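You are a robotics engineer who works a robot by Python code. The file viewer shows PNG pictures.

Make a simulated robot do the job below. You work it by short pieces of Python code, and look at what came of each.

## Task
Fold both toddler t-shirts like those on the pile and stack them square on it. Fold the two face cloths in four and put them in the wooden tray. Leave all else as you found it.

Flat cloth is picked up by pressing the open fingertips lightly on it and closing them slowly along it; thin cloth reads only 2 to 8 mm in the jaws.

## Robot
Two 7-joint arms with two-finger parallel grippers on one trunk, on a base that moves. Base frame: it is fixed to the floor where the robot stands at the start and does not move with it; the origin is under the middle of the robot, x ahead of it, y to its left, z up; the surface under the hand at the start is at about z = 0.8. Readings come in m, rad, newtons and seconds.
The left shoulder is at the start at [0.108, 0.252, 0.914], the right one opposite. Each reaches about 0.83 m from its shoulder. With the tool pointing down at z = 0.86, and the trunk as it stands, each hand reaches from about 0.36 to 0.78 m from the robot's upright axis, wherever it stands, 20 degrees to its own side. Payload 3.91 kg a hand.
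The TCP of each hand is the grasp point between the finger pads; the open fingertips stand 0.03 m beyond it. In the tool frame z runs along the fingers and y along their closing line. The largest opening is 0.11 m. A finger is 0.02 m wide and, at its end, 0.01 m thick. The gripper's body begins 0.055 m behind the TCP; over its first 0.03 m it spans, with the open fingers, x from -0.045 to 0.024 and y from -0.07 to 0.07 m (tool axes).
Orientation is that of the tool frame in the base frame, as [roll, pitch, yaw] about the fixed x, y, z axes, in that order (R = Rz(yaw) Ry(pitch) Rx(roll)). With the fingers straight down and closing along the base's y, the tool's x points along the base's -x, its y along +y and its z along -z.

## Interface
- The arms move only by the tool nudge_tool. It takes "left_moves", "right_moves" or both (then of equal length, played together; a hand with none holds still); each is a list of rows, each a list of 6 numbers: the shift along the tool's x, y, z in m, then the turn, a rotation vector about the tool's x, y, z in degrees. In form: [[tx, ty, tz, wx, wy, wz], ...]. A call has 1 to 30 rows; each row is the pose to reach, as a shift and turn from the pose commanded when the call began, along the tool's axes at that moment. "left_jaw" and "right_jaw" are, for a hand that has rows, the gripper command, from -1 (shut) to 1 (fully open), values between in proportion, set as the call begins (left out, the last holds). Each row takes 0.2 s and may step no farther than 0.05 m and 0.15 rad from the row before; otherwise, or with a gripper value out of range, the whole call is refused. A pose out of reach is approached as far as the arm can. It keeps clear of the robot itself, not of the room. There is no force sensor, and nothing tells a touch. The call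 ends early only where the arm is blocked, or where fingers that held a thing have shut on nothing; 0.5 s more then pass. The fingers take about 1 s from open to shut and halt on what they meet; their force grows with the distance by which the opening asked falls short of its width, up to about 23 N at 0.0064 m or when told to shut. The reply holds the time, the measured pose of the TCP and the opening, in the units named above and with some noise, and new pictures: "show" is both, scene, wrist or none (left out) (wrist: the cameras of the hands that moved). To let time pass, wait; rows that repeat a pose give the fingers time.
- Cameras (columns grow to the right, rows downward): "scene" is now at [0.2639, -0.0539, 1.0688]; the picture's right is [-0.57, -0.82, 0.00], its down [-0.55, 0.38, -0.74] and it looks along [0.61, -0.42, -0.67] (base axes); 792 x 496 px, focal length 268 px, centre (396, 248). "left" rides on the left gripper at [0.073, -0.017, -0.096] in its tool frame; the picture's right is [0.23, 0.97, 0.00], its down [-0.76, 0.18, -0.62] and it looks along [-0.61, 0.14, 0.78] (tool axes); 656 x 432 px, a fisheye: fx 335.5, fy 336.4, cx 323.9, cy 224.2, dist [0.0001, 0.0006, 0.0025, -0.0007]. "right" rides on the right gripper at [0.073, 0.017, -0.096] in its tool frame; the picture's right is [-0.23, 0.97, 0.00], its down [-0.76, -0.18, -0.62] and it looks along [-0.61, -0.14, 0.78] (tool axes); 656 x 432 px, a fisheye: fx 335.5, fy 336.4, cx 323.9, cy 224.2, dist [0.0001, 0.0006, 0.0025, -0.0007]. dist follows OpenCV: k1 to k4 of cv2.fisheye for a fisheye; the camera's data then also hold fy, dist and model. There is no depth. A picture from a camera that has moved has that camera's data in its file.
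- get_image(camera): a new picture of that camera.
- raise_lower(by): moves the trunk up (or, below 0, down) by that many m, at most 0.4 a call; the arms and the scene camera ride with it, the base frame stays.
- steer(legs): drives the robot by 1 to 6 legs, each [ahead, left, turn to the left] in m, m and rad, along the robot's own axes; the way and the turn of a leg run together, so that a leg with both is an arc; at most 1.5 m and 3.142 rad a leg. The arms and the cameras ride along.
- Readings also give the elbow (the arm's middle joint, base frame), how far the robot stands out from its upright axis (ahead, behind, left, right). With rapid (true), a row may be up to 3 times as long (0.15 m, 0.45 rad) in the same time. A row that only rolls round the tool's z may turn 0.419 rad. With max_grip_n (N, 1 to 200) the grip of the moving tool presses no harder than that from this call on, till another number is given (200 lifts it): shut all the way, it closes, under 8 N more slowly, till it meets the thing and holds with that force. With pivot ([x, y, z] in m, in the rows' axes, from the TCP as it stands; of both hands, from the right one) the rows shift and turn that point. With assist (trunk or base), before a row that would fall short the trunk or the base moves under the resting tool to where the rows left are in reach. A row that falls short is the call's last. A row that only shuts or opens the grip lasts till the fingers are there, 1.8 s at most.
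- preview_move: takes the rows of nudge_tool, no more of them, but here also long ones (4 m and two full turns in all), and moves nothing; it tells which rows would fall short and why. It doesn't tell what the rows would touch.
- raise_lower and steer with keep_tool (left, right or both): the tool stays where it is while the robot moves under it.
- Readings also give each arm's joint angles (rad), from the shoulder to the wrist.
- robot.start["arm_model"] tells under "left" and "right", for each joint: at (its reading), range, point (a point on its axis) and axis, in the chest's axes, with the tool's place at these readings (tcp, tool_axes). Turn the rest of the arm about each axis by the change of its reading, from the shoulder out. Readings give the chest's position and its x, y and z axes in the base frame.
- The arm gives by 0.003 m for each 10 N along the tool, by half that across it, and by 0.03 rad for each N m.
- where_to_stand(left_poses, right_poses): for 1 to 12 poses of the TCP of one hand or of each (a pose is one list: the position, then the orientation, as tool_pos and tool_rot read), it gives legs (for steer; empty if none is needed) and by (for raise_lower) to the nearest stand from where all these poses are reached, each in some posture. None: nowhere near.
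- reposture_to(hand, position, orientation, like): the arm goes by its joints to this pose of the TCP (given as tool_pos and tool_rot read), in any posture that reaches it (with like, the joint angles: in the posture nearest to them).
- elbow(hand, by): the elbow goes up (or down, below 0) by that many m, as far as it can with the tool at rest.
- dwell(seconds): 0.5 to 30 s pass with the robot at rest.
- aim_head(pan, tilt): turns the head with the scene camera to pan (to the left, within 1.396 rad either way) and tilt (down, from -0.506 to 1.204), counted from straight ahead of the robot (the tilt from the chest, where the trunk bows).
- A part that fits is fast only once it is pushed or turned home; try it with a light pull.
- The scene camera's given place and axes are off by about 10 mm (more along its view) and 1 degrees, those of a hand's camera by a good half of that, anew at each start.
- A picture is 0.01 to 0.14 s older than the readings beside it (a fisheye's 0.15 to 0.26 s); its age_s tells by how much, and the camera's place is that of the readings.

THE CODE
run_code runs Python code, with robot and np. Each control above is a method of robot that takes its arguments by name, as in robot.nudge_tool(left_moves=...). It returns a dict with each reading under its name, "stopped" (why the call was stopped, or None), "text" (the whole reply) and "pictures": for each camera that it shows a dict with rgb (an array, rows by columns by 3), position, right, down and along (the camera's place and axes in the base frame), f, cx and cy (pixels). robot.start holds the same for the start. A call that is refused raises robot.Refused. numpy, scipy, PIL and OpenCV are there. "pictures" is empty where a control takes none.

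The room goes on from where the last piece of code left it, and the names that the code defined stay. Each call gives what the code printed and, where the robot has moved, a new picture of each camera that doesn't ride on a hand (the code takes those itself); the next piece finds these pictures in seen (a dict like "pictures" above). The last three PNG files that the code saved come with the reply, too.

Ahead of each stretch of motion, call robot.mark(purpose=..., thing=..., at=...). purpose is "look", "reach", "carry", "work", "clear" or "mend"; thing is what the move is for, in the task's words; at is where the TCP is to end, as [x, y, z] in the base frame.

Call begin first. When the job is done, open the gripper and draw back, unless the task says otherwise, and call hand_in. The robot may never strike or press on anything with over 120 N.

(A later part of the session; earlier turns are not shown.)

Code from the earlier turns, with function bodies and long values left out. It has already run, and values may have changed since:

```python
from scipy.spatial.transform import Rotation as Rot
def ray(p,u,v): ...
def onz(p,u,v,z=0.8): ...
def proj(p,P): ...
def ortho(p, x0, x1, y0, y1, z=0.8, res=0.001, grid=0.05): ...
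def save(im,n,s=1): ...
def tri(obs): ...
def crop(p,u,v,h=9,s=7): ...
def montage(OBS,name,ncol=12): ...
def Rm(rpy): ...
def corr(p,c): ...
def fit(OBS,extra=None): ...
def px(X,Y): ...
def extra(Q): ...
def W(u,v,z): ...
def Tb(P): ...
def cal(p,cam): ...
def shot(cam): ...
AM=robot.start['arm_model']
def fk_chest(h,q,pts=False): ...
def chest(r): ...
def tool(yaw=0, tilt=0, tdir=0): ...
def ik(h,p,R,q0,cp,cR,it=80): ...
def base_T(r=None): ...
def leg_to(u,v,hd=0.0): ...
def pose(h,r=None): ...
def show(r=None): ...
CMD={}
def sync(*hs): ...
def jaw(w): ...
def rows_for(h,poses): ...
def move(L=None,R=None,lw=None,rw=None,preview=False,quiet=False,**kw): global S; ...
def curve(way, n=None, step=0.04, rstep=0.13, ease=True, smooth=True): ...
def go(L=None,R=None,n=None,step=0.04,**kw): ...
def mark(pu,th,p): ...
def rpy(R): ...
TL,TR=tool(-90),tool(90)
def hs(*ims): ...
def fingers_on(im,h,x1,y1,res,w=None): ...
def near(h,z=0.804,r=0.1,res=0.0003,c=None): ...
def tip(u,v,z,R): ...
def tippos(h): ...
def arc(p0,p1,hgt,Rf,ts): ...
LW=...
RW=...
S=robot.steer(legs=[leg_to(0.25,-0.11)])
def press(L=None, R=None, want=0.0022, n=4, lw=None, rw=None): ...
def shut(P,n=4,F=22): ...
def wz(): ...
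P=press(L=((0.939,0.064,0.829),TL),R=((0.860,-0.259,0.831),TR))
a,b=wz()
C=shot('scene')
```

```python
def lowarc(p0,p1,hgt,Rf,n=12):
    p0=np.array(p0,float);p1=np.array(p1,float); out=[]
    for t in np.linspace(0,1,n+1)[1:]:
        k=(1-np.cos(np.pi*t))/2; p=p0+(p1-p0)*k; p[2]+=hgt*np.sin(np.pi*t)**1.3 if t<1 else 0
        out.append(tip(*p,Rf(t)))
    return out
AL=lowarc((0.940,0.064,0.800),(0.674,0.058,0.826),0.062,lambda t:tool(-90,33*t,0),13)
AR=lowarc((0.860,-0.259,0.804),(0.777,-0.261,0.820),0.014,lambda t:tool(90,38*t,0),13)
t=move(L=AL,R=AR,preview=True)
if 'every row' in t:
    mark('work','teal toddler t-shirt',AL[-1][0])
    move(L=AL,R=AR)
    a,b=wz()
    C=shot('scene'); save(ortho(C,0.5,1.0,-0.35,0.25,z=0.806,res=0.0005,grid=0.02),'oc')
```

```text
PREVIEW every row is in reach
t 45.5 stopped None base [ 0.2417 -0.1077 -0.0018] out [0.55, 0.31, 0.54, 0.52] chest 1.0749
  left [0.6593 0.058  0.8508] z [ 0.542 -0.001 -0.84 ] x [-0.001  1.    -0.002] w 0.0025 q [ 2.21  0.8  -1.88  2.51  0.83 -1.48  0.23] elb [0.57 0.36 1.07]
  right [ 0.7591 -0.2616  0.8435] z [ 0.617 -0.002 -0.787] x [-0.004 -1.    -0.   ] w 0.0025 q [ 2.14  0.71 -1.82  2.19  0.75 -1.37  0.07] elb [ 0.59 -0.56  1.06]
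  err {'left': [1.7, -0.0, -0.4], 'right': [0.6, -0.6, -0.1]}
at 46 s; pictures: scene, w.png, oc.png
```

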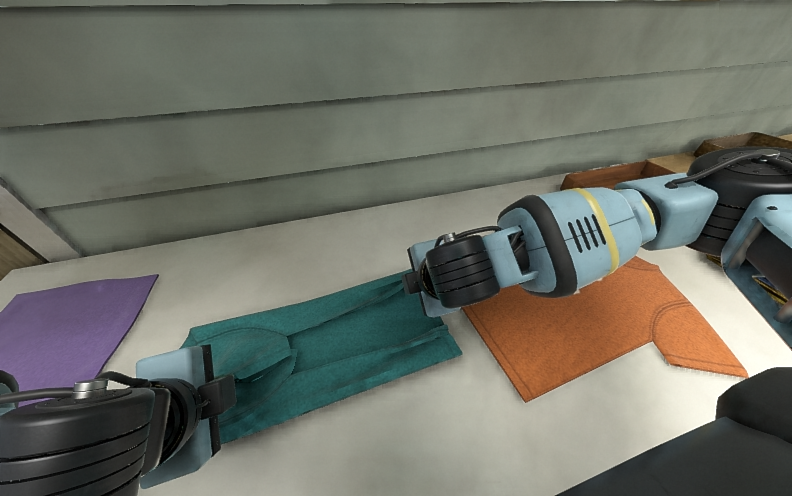

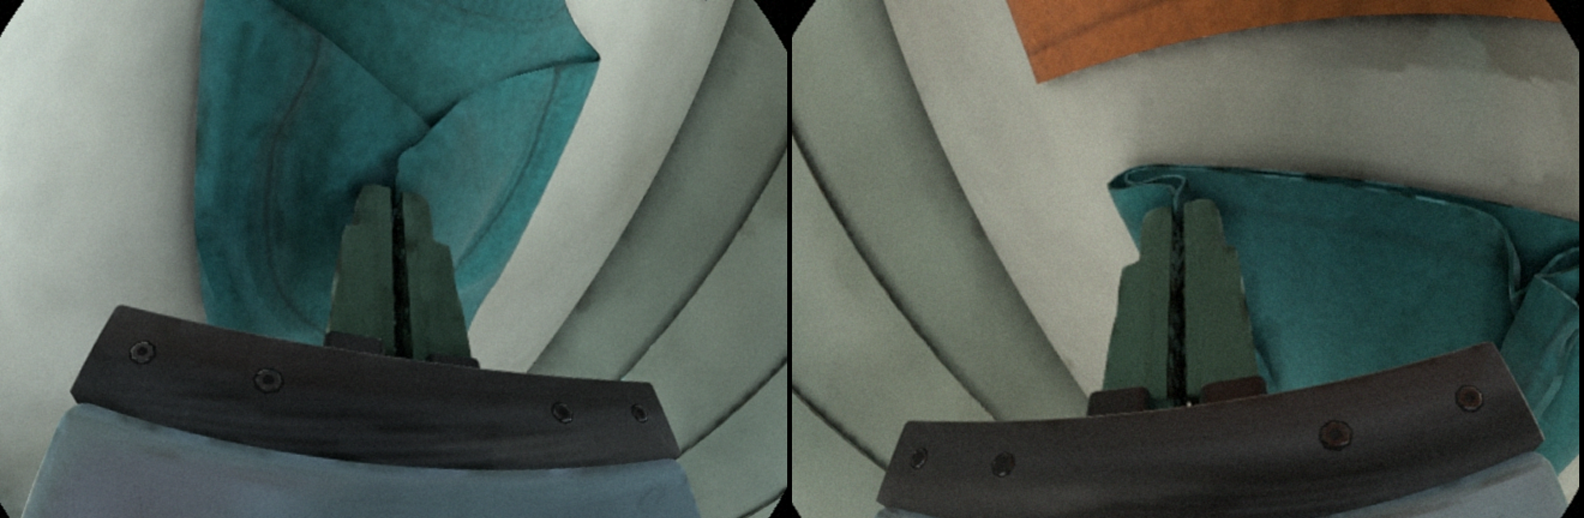

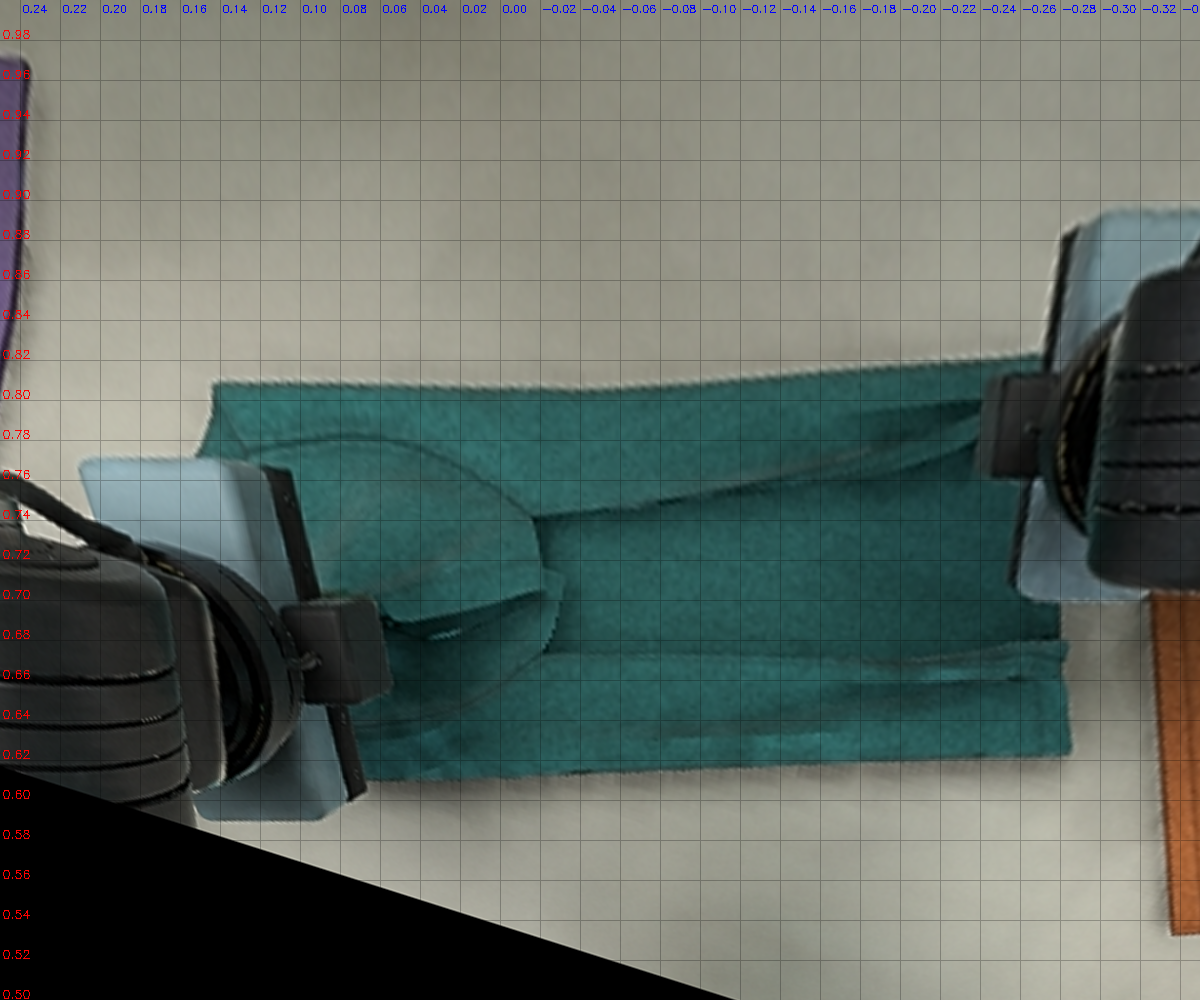

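```python
mark('work','teal toddler t-shirt',(0.65,0.058,0.85))
go(L=[tip(0.664,0.058,0.825,tool(-90,27,0))],R=[tip(0.760,-0.261,0.819,tool(90,38,0))],n=2,quiet=True)
mark('clear','teal toddler t-shirt',(0.63,0.08,0.92))
LW=[tip(0.661,0.058,0.827,tool(-90,26,0)),tip(0.655,0.058,0.829,tool(-90,24,0)),tip(0.644,0.058,0.833,tool(-90,20,0)),tip(0.630,0.060,0.845,tool(-90,14,0)),tip(0.622,0.068,0.868,tool(-87,8,0)),tip(0.62,0.085,0.90,tool(-84,2,0))]
RW=[tip(0.757,-0.261,0.823,tool(90,37,0)),tip(0.750,-0.261,0.826,tool(90,35,0)),tip(0.738,-0.261,0.830,tool(90,31,0)),tip(0.720,-0.261,0.84,tool(90,25,0)),tip(0.70,-0.258,0.865,tool(90,18,0)),tip(0.685,-0.25,0.90,tool(90,11,0))]
move(L=LW,R=RW,lw=0.04,rw=0.04)
a,b=wz()
C=shot('scene'); save(ortho(C,0.5,0.9,-0.35,0.25,z=0.808,res=0.0005,grid=0.02),'oc')
save(ortho(a,0.55,0.85,-0.05,0.25,z=0.808,res=0.0004,grid=0.02),'ol')
```

```text
err {'left': [1.1, -0.4, -0.3], 'right': [0.3, -1.4, -0.3]}
t 48.2 stopped None base [ 0.2417 -0.1078 -0.0018] out [0.48, 0.31, 0.56, 0.51] chest 1.0721
  left [0.6197 0.0848 0.9298] z [ 0.037 -0.005 -0.999] x [-0.102  0.995 -0.009] w 0.0405 q [ 2.38  0.92 -1.63  2.34  1.74 -1.56 -0.04] elb [0.54 0.39 1.11]
  right [ 0.6801 -0.251   0.9292] z [ 0.192  0.001 -0.981] x [ 0.002 -1.    -0.001] w 0.0405 q [ 2.33  0.7  -1.61  2.19  1.55 -1.54 -0.08] elb [ 0.59 -0.55  1.11]
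  err {'left': [0.8, -0.2, -0.2], 'right': [0.8, -1.0, -0.2]}
at 48 s; pictures: scene, w.png, oc.png, ol.png
```

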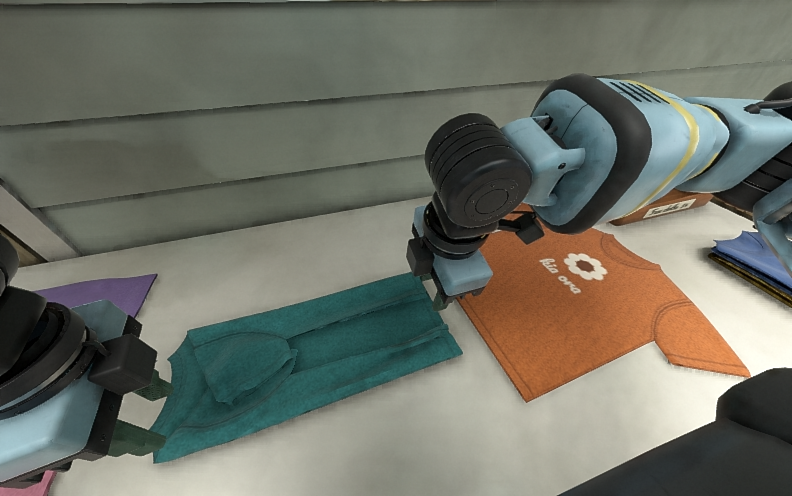

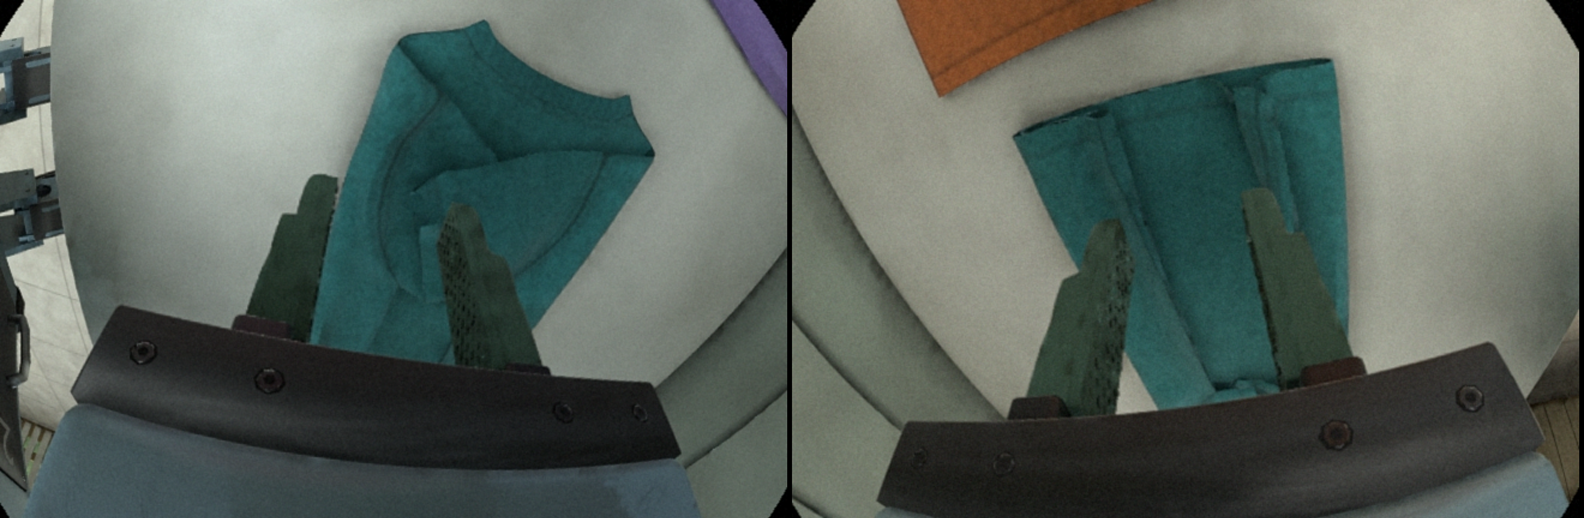

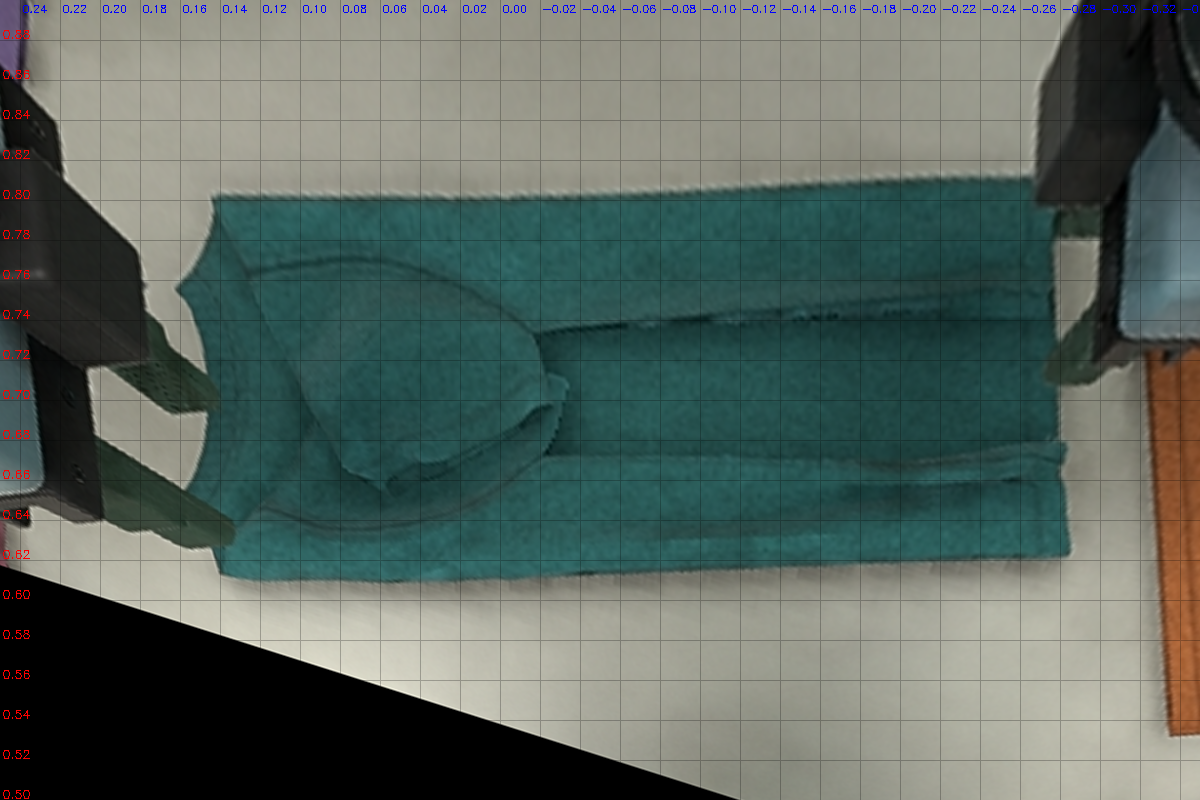

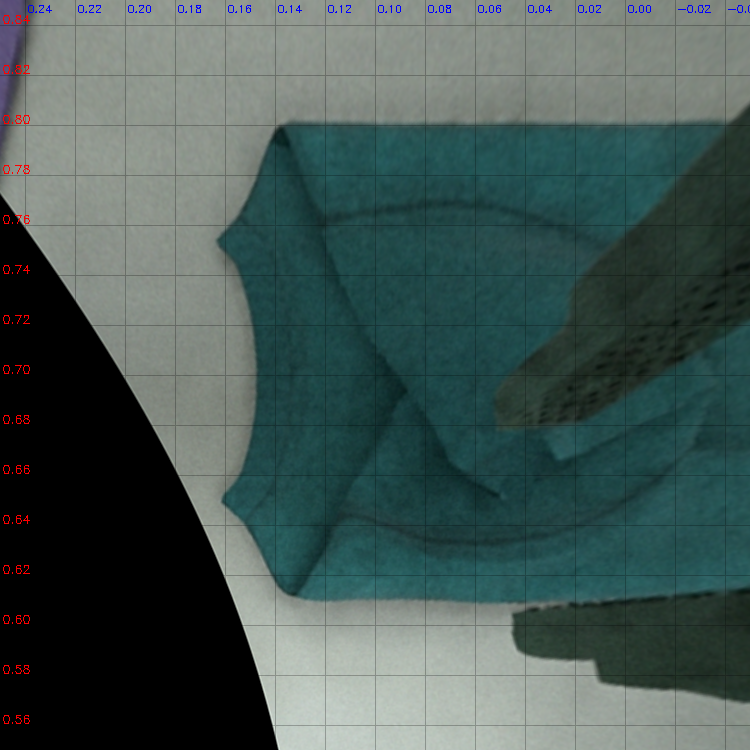

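```python
cp0,cR0=np.array([0.0607,0,1.0724]),np.array([[0.8454,0,-0.5342],[0,1,0],[0.5342,0,0.8454]]).T
def reach(paths,bu,bv,bh,cp=cp0,cR=cR0):
    Rb=Rot.from_euler('z',bh,degrees=True).as_matrix(); worst=0; marg=9; Q={}
    for h,ps in paths.items():
        q=[2.1,0.5,-1.55,1.6,1.6,-1.6,-0.3]; lim=np.array(AM[h]['range']); Q[h]=[]
        for p,R in ps:
            q,e=ik(h,Rb.T@(p-[bu,bv,0]),Rb.T@R,q,cp,cR,it=40); worst=max(worst,e); Q[h].append(q)
            marg=min(marg,(q-lim[:,0])[[1,3]].min()-0*0,(lim[:,1]-q)[[3]].min(),q[3]-0.3)
    return worst,marg,Q
def half_path(uL,uR,v0,v1,tilt=35,hgt=0.085,n=14):
    f=lambda yaw:(lambda t:tool(yaw,-5+(tilt+5)*t,90))
    return {'left':[tip(uL,v0,0.80,f(180)(0))]+lowarc((uL,v0,0.80),(uL+0.011,v1,0.826),hgt,f(180),n),
            'right':[tip(uR,v0,0.804,f(0)(0))]+lowarc((uR,v0,0.804),(uR+0.011,v1,0.83),hgt,f(0),n)}
import time; t0=time.time()
HP=half_path(0.772,0.636,0.14,-0.228,30,n=3)
res=[]
for bh in(-15,-30,-45):
  for bu in(0.2,0.25):
    for bv in(-0.05,0.0,0.05,0.1,0.15,0.2,0.25):
        w,m,Q=reach(HP,bu,bv,bh); res.append((round(w,3),round(m,2),bh,bu,bv))
for x in sorted(res,key=lambda x:(x[0],-x[1]))[:12]: print(x)
print(time.time()-t0)
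```

```text
(np.float64(0.078), np.float64(0.02), -45, 0.25, 0.2)
(np.float64(0.1), np.float64(0.02), -30, 0.25, 0.1)
(np.float64(0.115), np.float64(-0.22), -45, 0.25, 0.25)
(np.float64(0.121), np.float64(-0.19), -30, 0.2, 0.1)
(np.float64(0.121), np.float64(-0.25), -15, 0.2, 0.0)
(np.float64(0.122), np.float64(-0.25), -30, 0.25, 0.15)
(np.float64(0.127), np.float64(-0.22), -30, 0.2, 0.15)
(np.float64(0.132), np.float64(0.02), -45, 0.2, 0.25)
(np.float64(0.14), np.float64(-0.25), -45, 0.2, 0.2)
(np.float64(0.141), np.float64(-0.18), -15, 0.25, 0.05)
(np.float64(0.149), np.float64(-0.25), -45, 0.25, 0.15)
(np.float64(0.159), np.float64(-0.11), -30, 0.25, 0.05)
1.6542418003082275
at 48 s; pictures: none, as the robot has not moved
```

```python
HL,HR=tool(-180,5,90),tool(0,5,90)
LW=[tip(0.74,-0.04,0.89,tool(-125)),tip(0.79,-0.19,0.86,tool(-170,3,90)),tip(0.788,-0.262,0.825,HL)]
RW=[tip(0.645,-0.265,0.885,tool(35,3,0)),tip(0.642,-0.27,0.85,tool(3,4,90)),tip(0.642,-0.27,0.825,HR)]
t=go(L=LW,R=RW,preview=True)
if 'every row' in t:
    mark('reach','teal toddler t-shirt',LW[-1][0])
    go(L=LW,R=RW,lw=0.036,rw=0.036)
    a,b=wz(); save(hs(near('left',c=a,z=0.806),near('right',c=b,z=0.806)),'wo')
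```

```text
PREVIEW left hand would fall short: row 16, 17 (row 16: the arm would meet the robot's body; short by 0.033 m and 0.07 rad; no clear posture reaches the last pose from here; it does with the base 0.0 m ahead and -0.1 to the left; it does with the tool turned by [-0.489, 0.192, 0.0] rad about the base axes; with assist the robot looks for a place from which the rows are in reach)
at 48 s; pictures: scene
```

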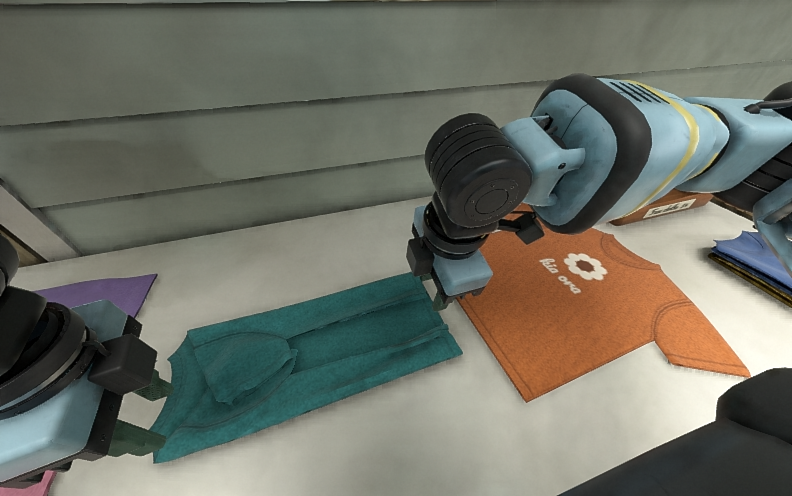

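```python
def emu(ways,bu,bv,bh,n=None):
    # preview as if the base stood at (bu,bv,bh)
    u0,v0,h0=base_T(); Ra=Rot.from_euler('z',h0).as_matrix(); Rb=Rot.from_euler('z',bh,degrees=True).as_matrix()
    f=lambda p,R:(np.array([u0,v0,0])+Ra@Rb.T@(p-[bu,bv,0]),Ra@Rb.T@R)
    a={h+'_moves':rows_for(h,[f(*x) for x in w]) for h,w in ways.items()}
    try: return robot.preview_move(**a)['text']
    except robot.Refused as e: return 'REFUSED '+str(e)
u0,v0,_=base_T()
print('left alone',emu({'left':LW,'right':[tip(0.68,-0.45,0.9,tool(90))]*3},u0,v0,0))
for bv in(-0.16,-0.2,-0.26):
    print(bv,emu({'left':LW,'right':RW},0.24,bv,0))
for bh,bu,bv in((-20,0.24,-0.05),(-20,0.24,0.0),(-30,0.24,0.05),(-30,0.24,0.1)):
    print(bh,bv,emu({'left':LW,'right':RW},bu,bv,bh))
```

```text
left alone left hand would fall short: row 3 (row 3: the arm would meet the robot's body; short by 0.048 m and 0.105 rad; no clear posture reaches the last pose from here; it does with the base 0.0 m ahead and -0.1 to the left; it does with the tool turned by [-0.489, 0.192, 0.0] rad about the base axes; with assist the robot looks for a place from which the rows are in reach)
-0.16 every row is in reach
-0.2 every row is in reach
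-0.26 every row is in reach
-20 -0.05 every row is in reach
-20 0.0 every row is in reach
-30 0.05 every row is in reach
-30 0.1 left hand would fall short: row 3 (row 3: the arm would meet the robot's body; short by 0.032 m and 0.07 rad; no clear posture reaches the last pose from here; it does with the base 0.1 m ahead and 0.0 to the left; it does with the tool turned by [-0.314, -0.419, -0.035] rad about the base axes; with assist the robot looks for a place from which the rows are in reach)
at 48 s; pictures: scene
```

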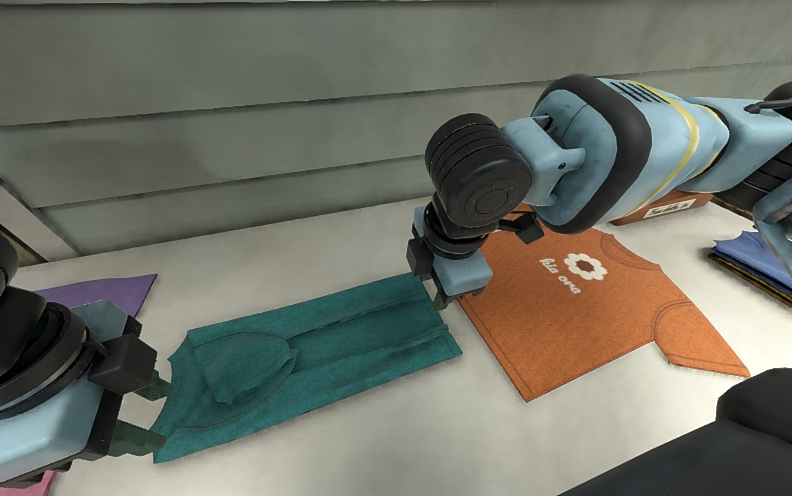

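```python
EL=[tip(0.76,0.125,0.87,tool(-135)),tip(0.777,0.125,0.83,tool(-180,30,-90))]
ER=[tip(0.64,0.0,0.88,tool(45)),tip(0.631,0.125,0.83,tool(0,30,-90))]
for bv in(0.04,0.08,0.12): print(bv,emu({'left':EL,'right':ER},0.24,bv,0)[:150])
mark('reach','teal toddler t-shirt',LW[-1][0])
S=robot.steer(legs=[leg_to(0.24,-0.175)]); sync(); show()
LW=[tip(0.74,-0.08,0.89,tool(-125)),tip(0.79,-0.20,0.86,tool(-170,3,90)),tip(0.788,-0.262,0.825,HL)]
RW=[tip(0.648,-0.30,0.885,tool(35,3,0)),tip(0.642,-0.275,0.85,tool(3,4,90)),tip(0.642,-0.27,0.825,HR)]
t=go(L=LW,R=RW,preview=True)
if 'every row' in t:
    go(L=LW,R=RW,lw=0.036,rw=0.036)
    a,b=wz(); save(hs(near('left',c=a,z=0.806),near('right',c=b,z=0.806)),'wo')
```

```text
0.04 right hand would fall short: row 2 (row 2: the arm would meet the robot's body; short by 0.022 m and 0.14 rad; no clear posture reaches the last pose 
0.08 every row is in reach
0.12 every row is in reach
t 49.8 stopped None base [ 0.2386 -0.1812  0.0052] out [0.48, 0.31, 0.56, 0.51] chest 1.0725
  left [0.6182 0.017  0.9298] z [ 0.039 -0.003 -0.999] x [-0.104  0.995 -0.007] w 0.0405 q [ 2.38  0.91 -1.63  2.34  1.74 -1.56 -0.04] elb [0.54 0.32 1.12]
  right [ 0.6785 -0.3189  0.9293] z [ 0.194  0.002 -0.981] x [ 0.003 -1.    -0.001] w 0.0405 q [ 2.33  0.7  -1.61  2.19  1.55 -1.54 -0.08] elb [ 0.59 -0.62  1.11]
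PREVIEW every row is in reach
t 53.3 stopped None base [ 0.2386 -0.1815  0.0052] out [0.65, 0.31, 0.32, 0.48] chest 1.0722
  left [ 0.7879 -0.2649  0.8544] z [-0.003  0.088 -0.996] x [ 1.     0.    -0.003] w 0.0354 q [ 2.16 -0.17 -1.68  1.    1.62 -1.57 -1.98] elb [ 0.64 -0.01  1.07]
  right [ 0.6423 -0.2723  0.8545] z [-0.003  0.088 -0.996] x [-1.     0.     0.003] w 0.0366 q [ 2.18  0.6  -1.69  2.16  1.56 -1.39  1.56] elb [ 0.61 -0.59  1.07]
  err {'left': [-0.1, -0.3, -0.5], 'right': [0.3, 0.3, -0.4]}
at 53 s; pictures: scene, w.png, wo.png
```

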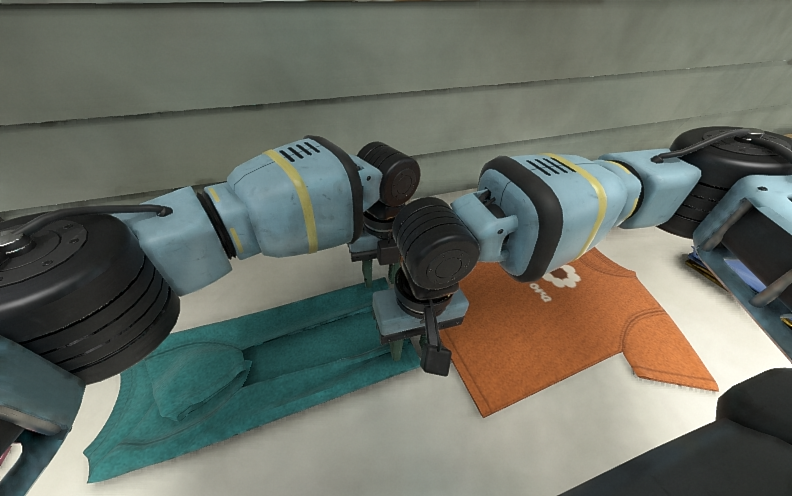

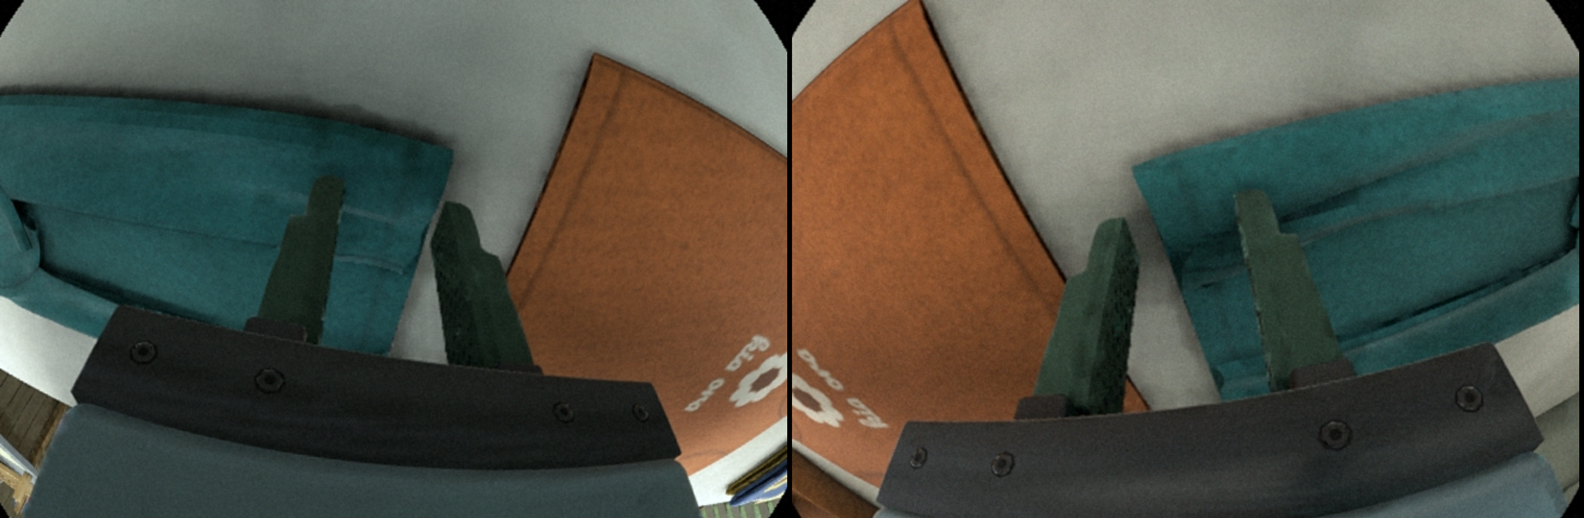

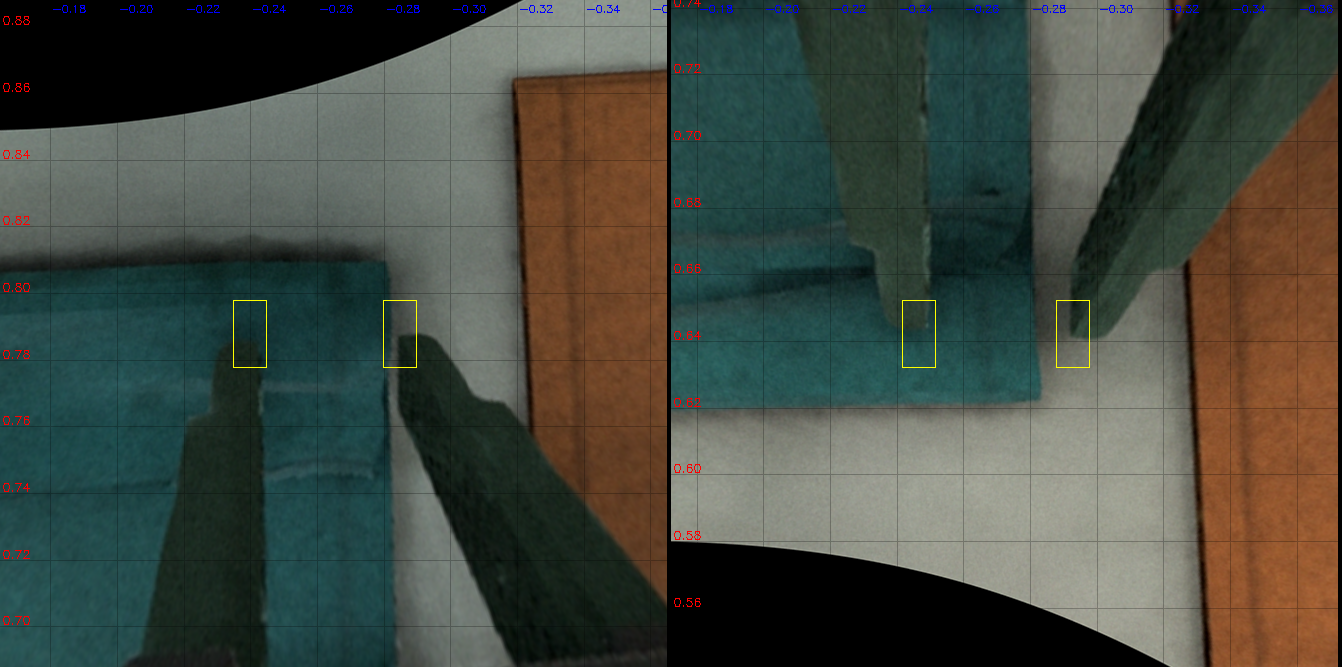

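```python
mark('reach','teal toddler t-shirt',(0.788,-0.27,0.83))
P=press(L=tip(0.788,-0.268,0.7985,HL),R=tip(0.642,-0.270,0.803,HR),want=0.0025)
shut(P)
a,b=wz(); save(hs(a['rgb'][100:320,220:440],b['rgb'][100:320,220:440]),'wz',3.4)
C=shot('scene'); save(ortho(C,0.5,0.9,-0.35,0.25,z=0.808,res=0.0005,grid=0.02),'oc')
```

```text
err {'left': [-0.1, 0.6, 1.6], 'right': [0.0, 0.4, 2.4]}
contact z {'left': np.float64(0.83), 'right': np.float64(0.8353)}
t 55.8 stopped None base [ 0.2386 -0.1815  0.0052] out [0.65, 0.31, 0.32, 0.48] chest 1.0723
  left [ 0.7874 -0.2699  0.831 ] z [ 0.003  0.09  -0.996] x [1.    0.004 0.003] w 0.0044 q [ 2.12 -0.19 -1.7   0.97  1.58 -1.54 -1.98] elb [ 0.64 -0.02  1.05]
  right [ 0.642  -0.2714  0.8362] z [ 0.005  0.09  -0.996] x [-1.    -0.004 -0.005] w 0.0046 q [ 2.15  0.6  -1.71  2.15  1.51 -1.36  1.56] elb [ 0.61 -0.59  1.06]
  err {'left': [-0.6, 0.7, 3.5], 'right': [0.0, 1.2, 3.4]}
at 56 s; pictures: scene, w.png, wz.png, oc.png
```

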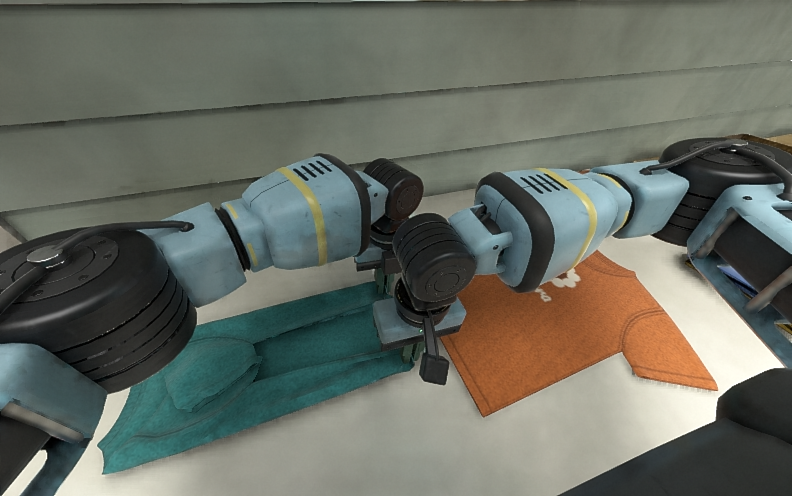

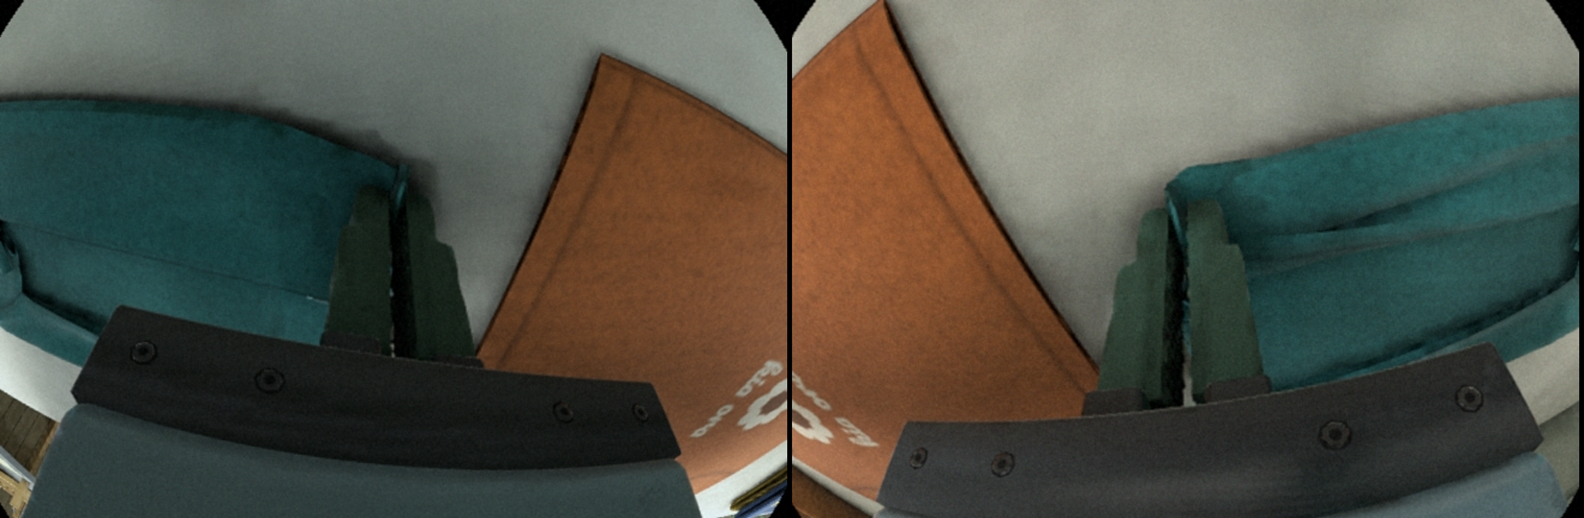

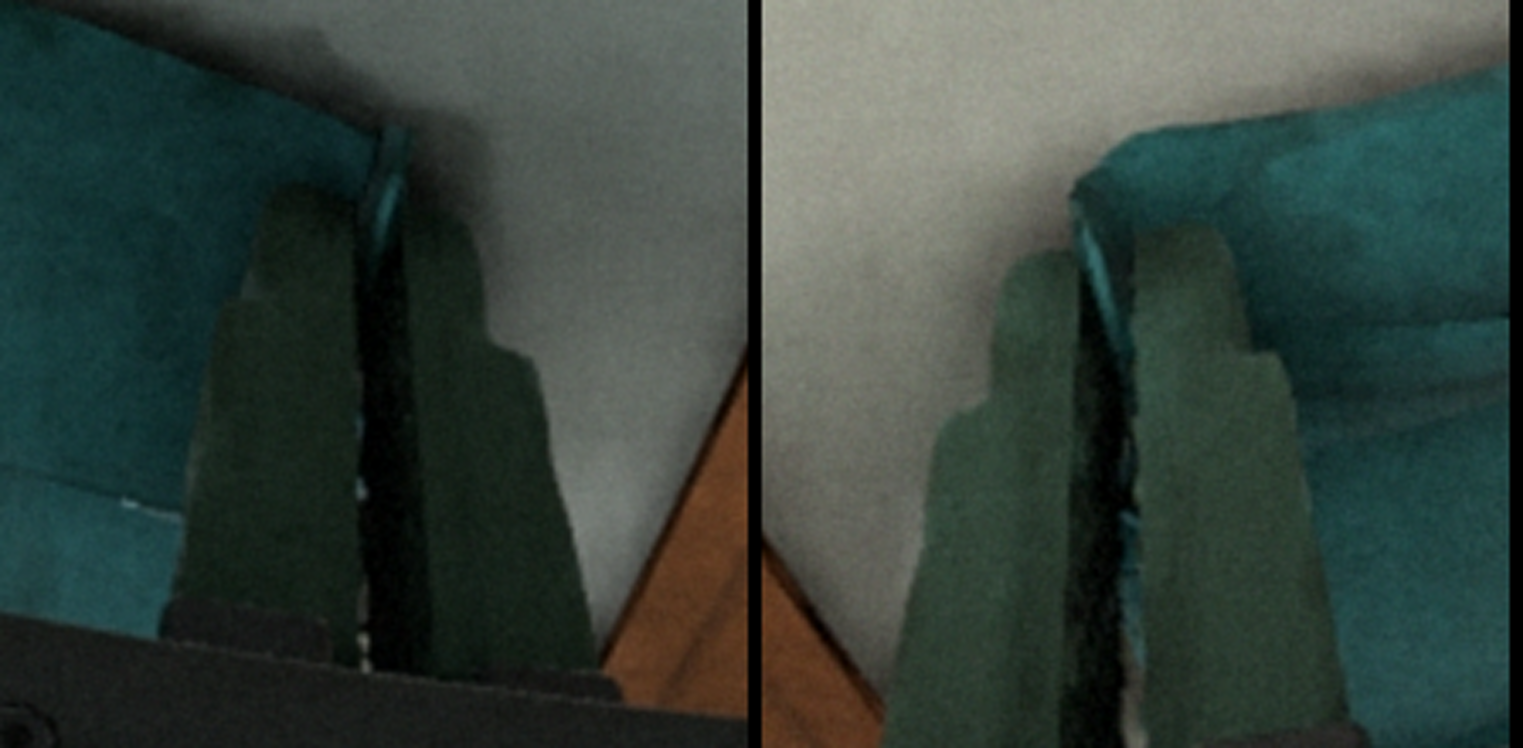

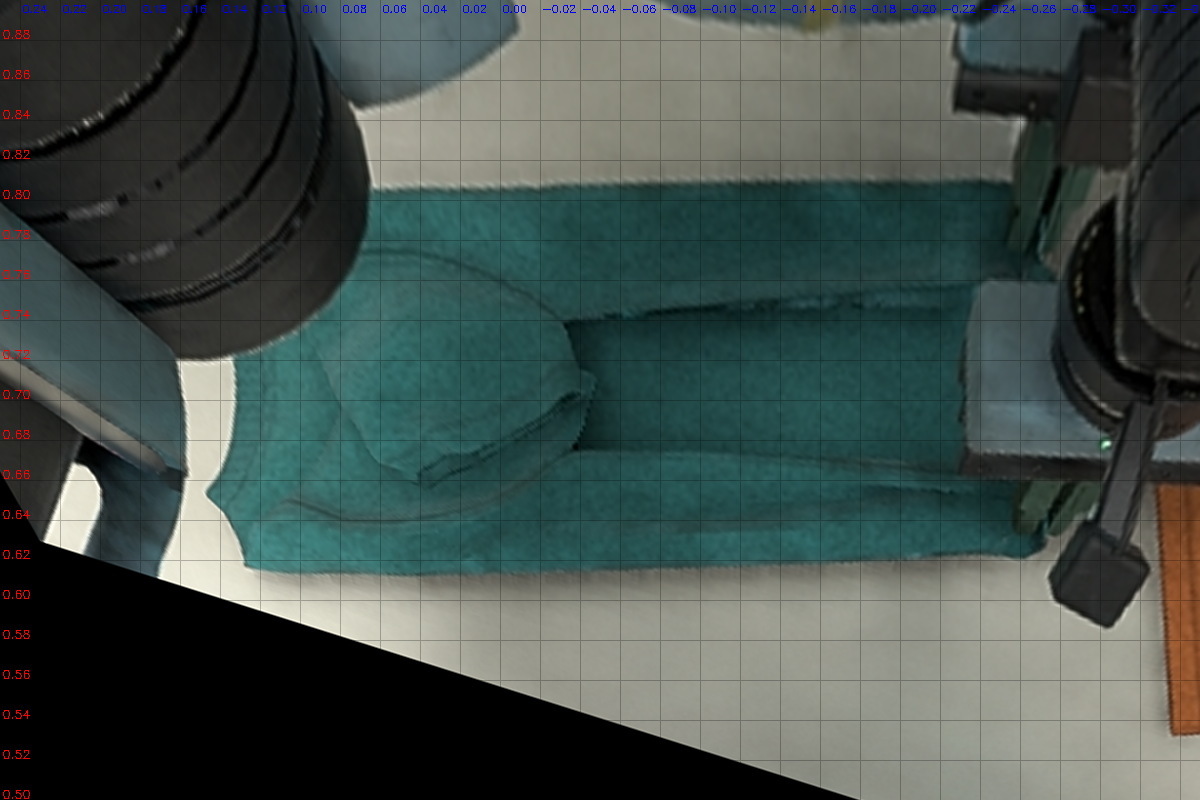

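```python
mark('work','teal toddler t-shirt',(0.78,0.10,0.85))
LW=[tip(0.788,-0.255,0.835,tool(-180,4,90)),tip(0.787,-0.225,0.872,tool(-180,1,90)),tip(0.786,-0.185,0.885,tool(-180,3,-90))]
RW=[tip(0.642,-0.257,0.839,tool(0,4,90)),tip(0.641,-0.227,0.876,tool(0,1,90)),tip(0.640,-0.187,0.889,tool(0,3,-90))]
go(L=LW,R=RW,n=6)
a,b=wz()
S=robot.steer(legs=[leg_to(0.234,0.045,base_T()[2])]); sync(); show()
a2=shot('left'); b2=shot('right'); save(hs(a2['rgb'],b2['rgb']),'w2',1.2)
C=shot('scene'); save(ortho(C,0.5,0.9,-0.35,0.25,z=0.808,res=0.0005,grid=0.02),'oc')
```

```text
t 57.6 stopped None base [ 0.2386 -0.1815  0.0052] out [0.65, 0.31, 0.34, 0.36] chest 1.0732
  left [ 0.786  -0.1835  0.9146] z [-0.004 -0.051 -0.999] x [ 1.     0.001 -0.004] w 0.0039 q [ 2.22  0.18 -1.56  1.38  1.66 -1.57 -1.94] elb [0.65 0.1  1.09]
  right [ 0.6403 -0.1852  0.9189] z [-0.002 -0.049 -0.999] x [-1.    -0.003  0.002] w 0.0044 q [ 2.31  0.25 -1.61  1.93  1.74 -1.57  1.67] elb [ 0.64 -0.48  1.12]
  err {'left': [0.0, -0.1, -0.4], 'right': [0.3, 0.2, -0.1]}
t 60.5 stopped None base [ 0.2353  0.0518 -0.0028] out [0.65, 0.31, 0.34, 0.36] chest 1.0733
  left [0.782  0.0456 0.9147] z [-0.002 -0.051 -0.999] x [ 1.    -0.002 -0.002] w 0.0039 q [ 2.22  0.18 -1.56  1.38  1.66 -1.57 -1.94] elb [0.65 0.33 1.09]
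  right [0.6363 0.0444 0.9191] z [-0.    -0.049 -0.999] x [-1.     0.002  0.   ] w 0.0044 q [ 2.31  0.25 -1.61  1.93  1.74 -1.57  1.67] elb [ 0.64 -0.25  1.12]
at 60 s; pictures: scene, w.png, w2.png, oc.png
```

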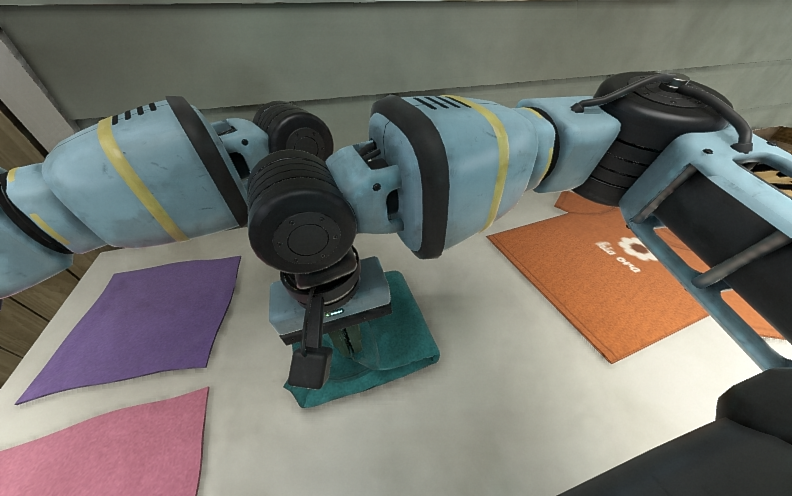

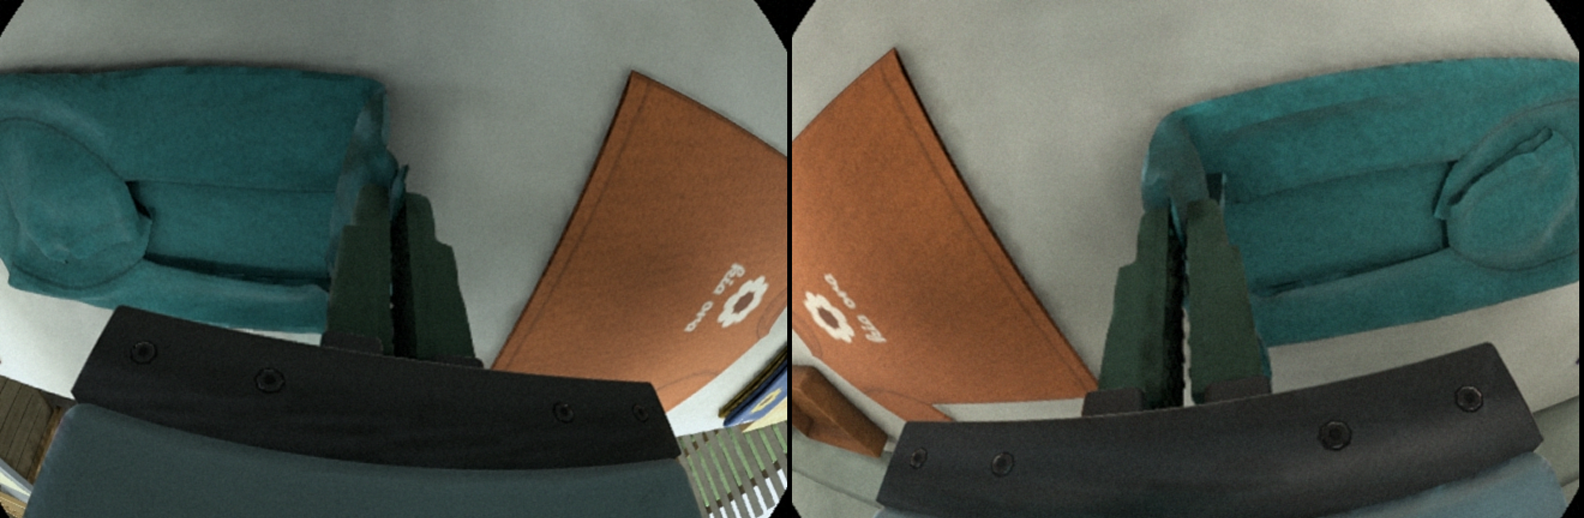

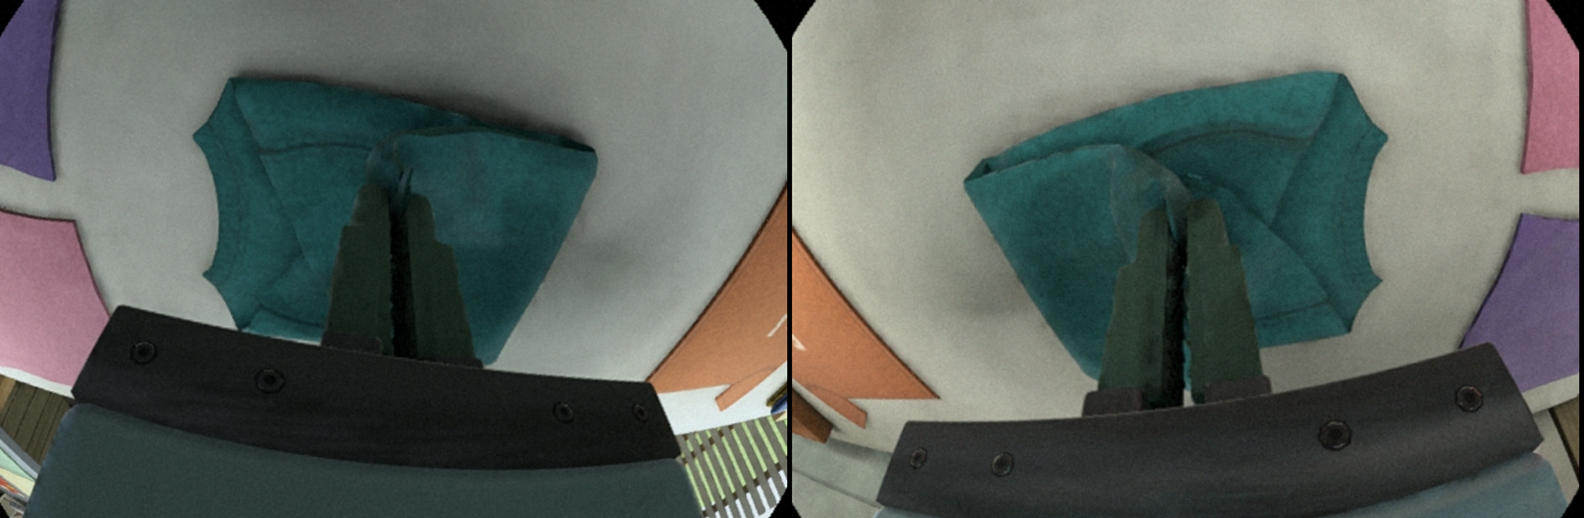

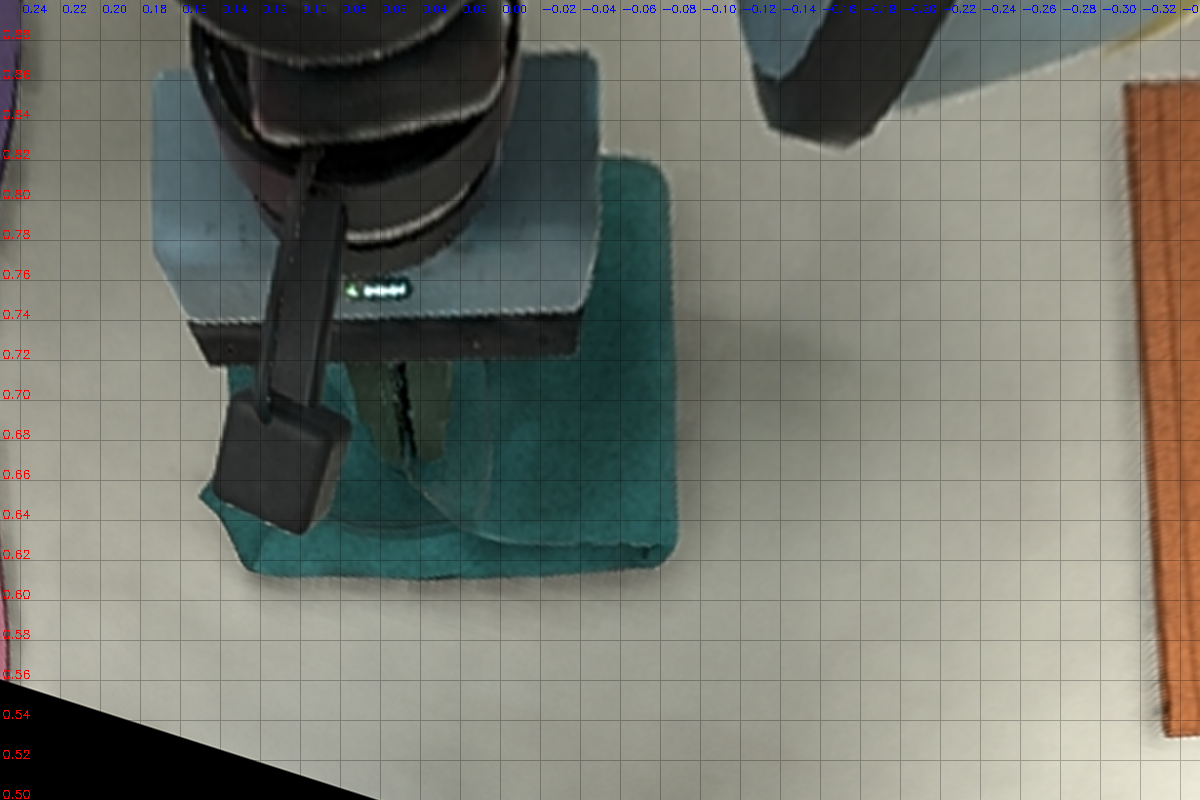

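```python
LW=[tip(0.780,0.075,0.862,tool(-180,14,-90)),tip(0.779,0.097,0.824,tool(-180,26,-90))]
RW=[tip(0.634,0.073,0.866,tool(0,14,-90)),tip(0.633,0.095,0.828,tool(0,26,-90))]
t=go(L=LW,R=RW,n=6,preview=True)
if 'every row' in t:
    go(L=LW,R=RW,n=6)
    a,b=wz()
    save(hs(ortho(a,0.58,0.85,-0.12,0.2,z=0.812,res=0.0005,grid=0.02),ortho(b,0.58,0.85,-0.12,0.2,z=0.812,res=0.0005,grid=0.02)),'wo')
    C=shot('scene'); save(ortho(C,0.55,0.9,-0.15,0.25,z=0.812,res=0.0005,grid=0.02),'oc')
```

```text
PREVIEW every row is in reach
t 62.0 stopped None base [ 0.2353  0.0522 -0.0028] out [0.64, 0.31, 0.47, 0.32] chest 1.074
  left [0.7786 0.111  0.8511] z [ 0.001 -0.435 -0.9  ] x [1.    0.002 0.   ] w 0.0039 q [ 1.96  0.55 -1.46  1.65  1.65 -1.2  -2.09] elb [0.61 0.45 1.02]
  right [0.633  0.1084 0.8554] z [-0.001 -0.435 -0.9  ] x [-1.     0.001  0.   ] w 0.0044 q [ 2.25 -0.19 -1.8   1.51  1.75 -1.78  1.67] elb [ 0.63 -0.11  1.1 ]
  err {'left': [-0.4, 0.8, 0.1], 'right': [0.0, 0.3, 0.4]}
at 62 s; pictures: scene, w.png, wo.png, oc.png
```

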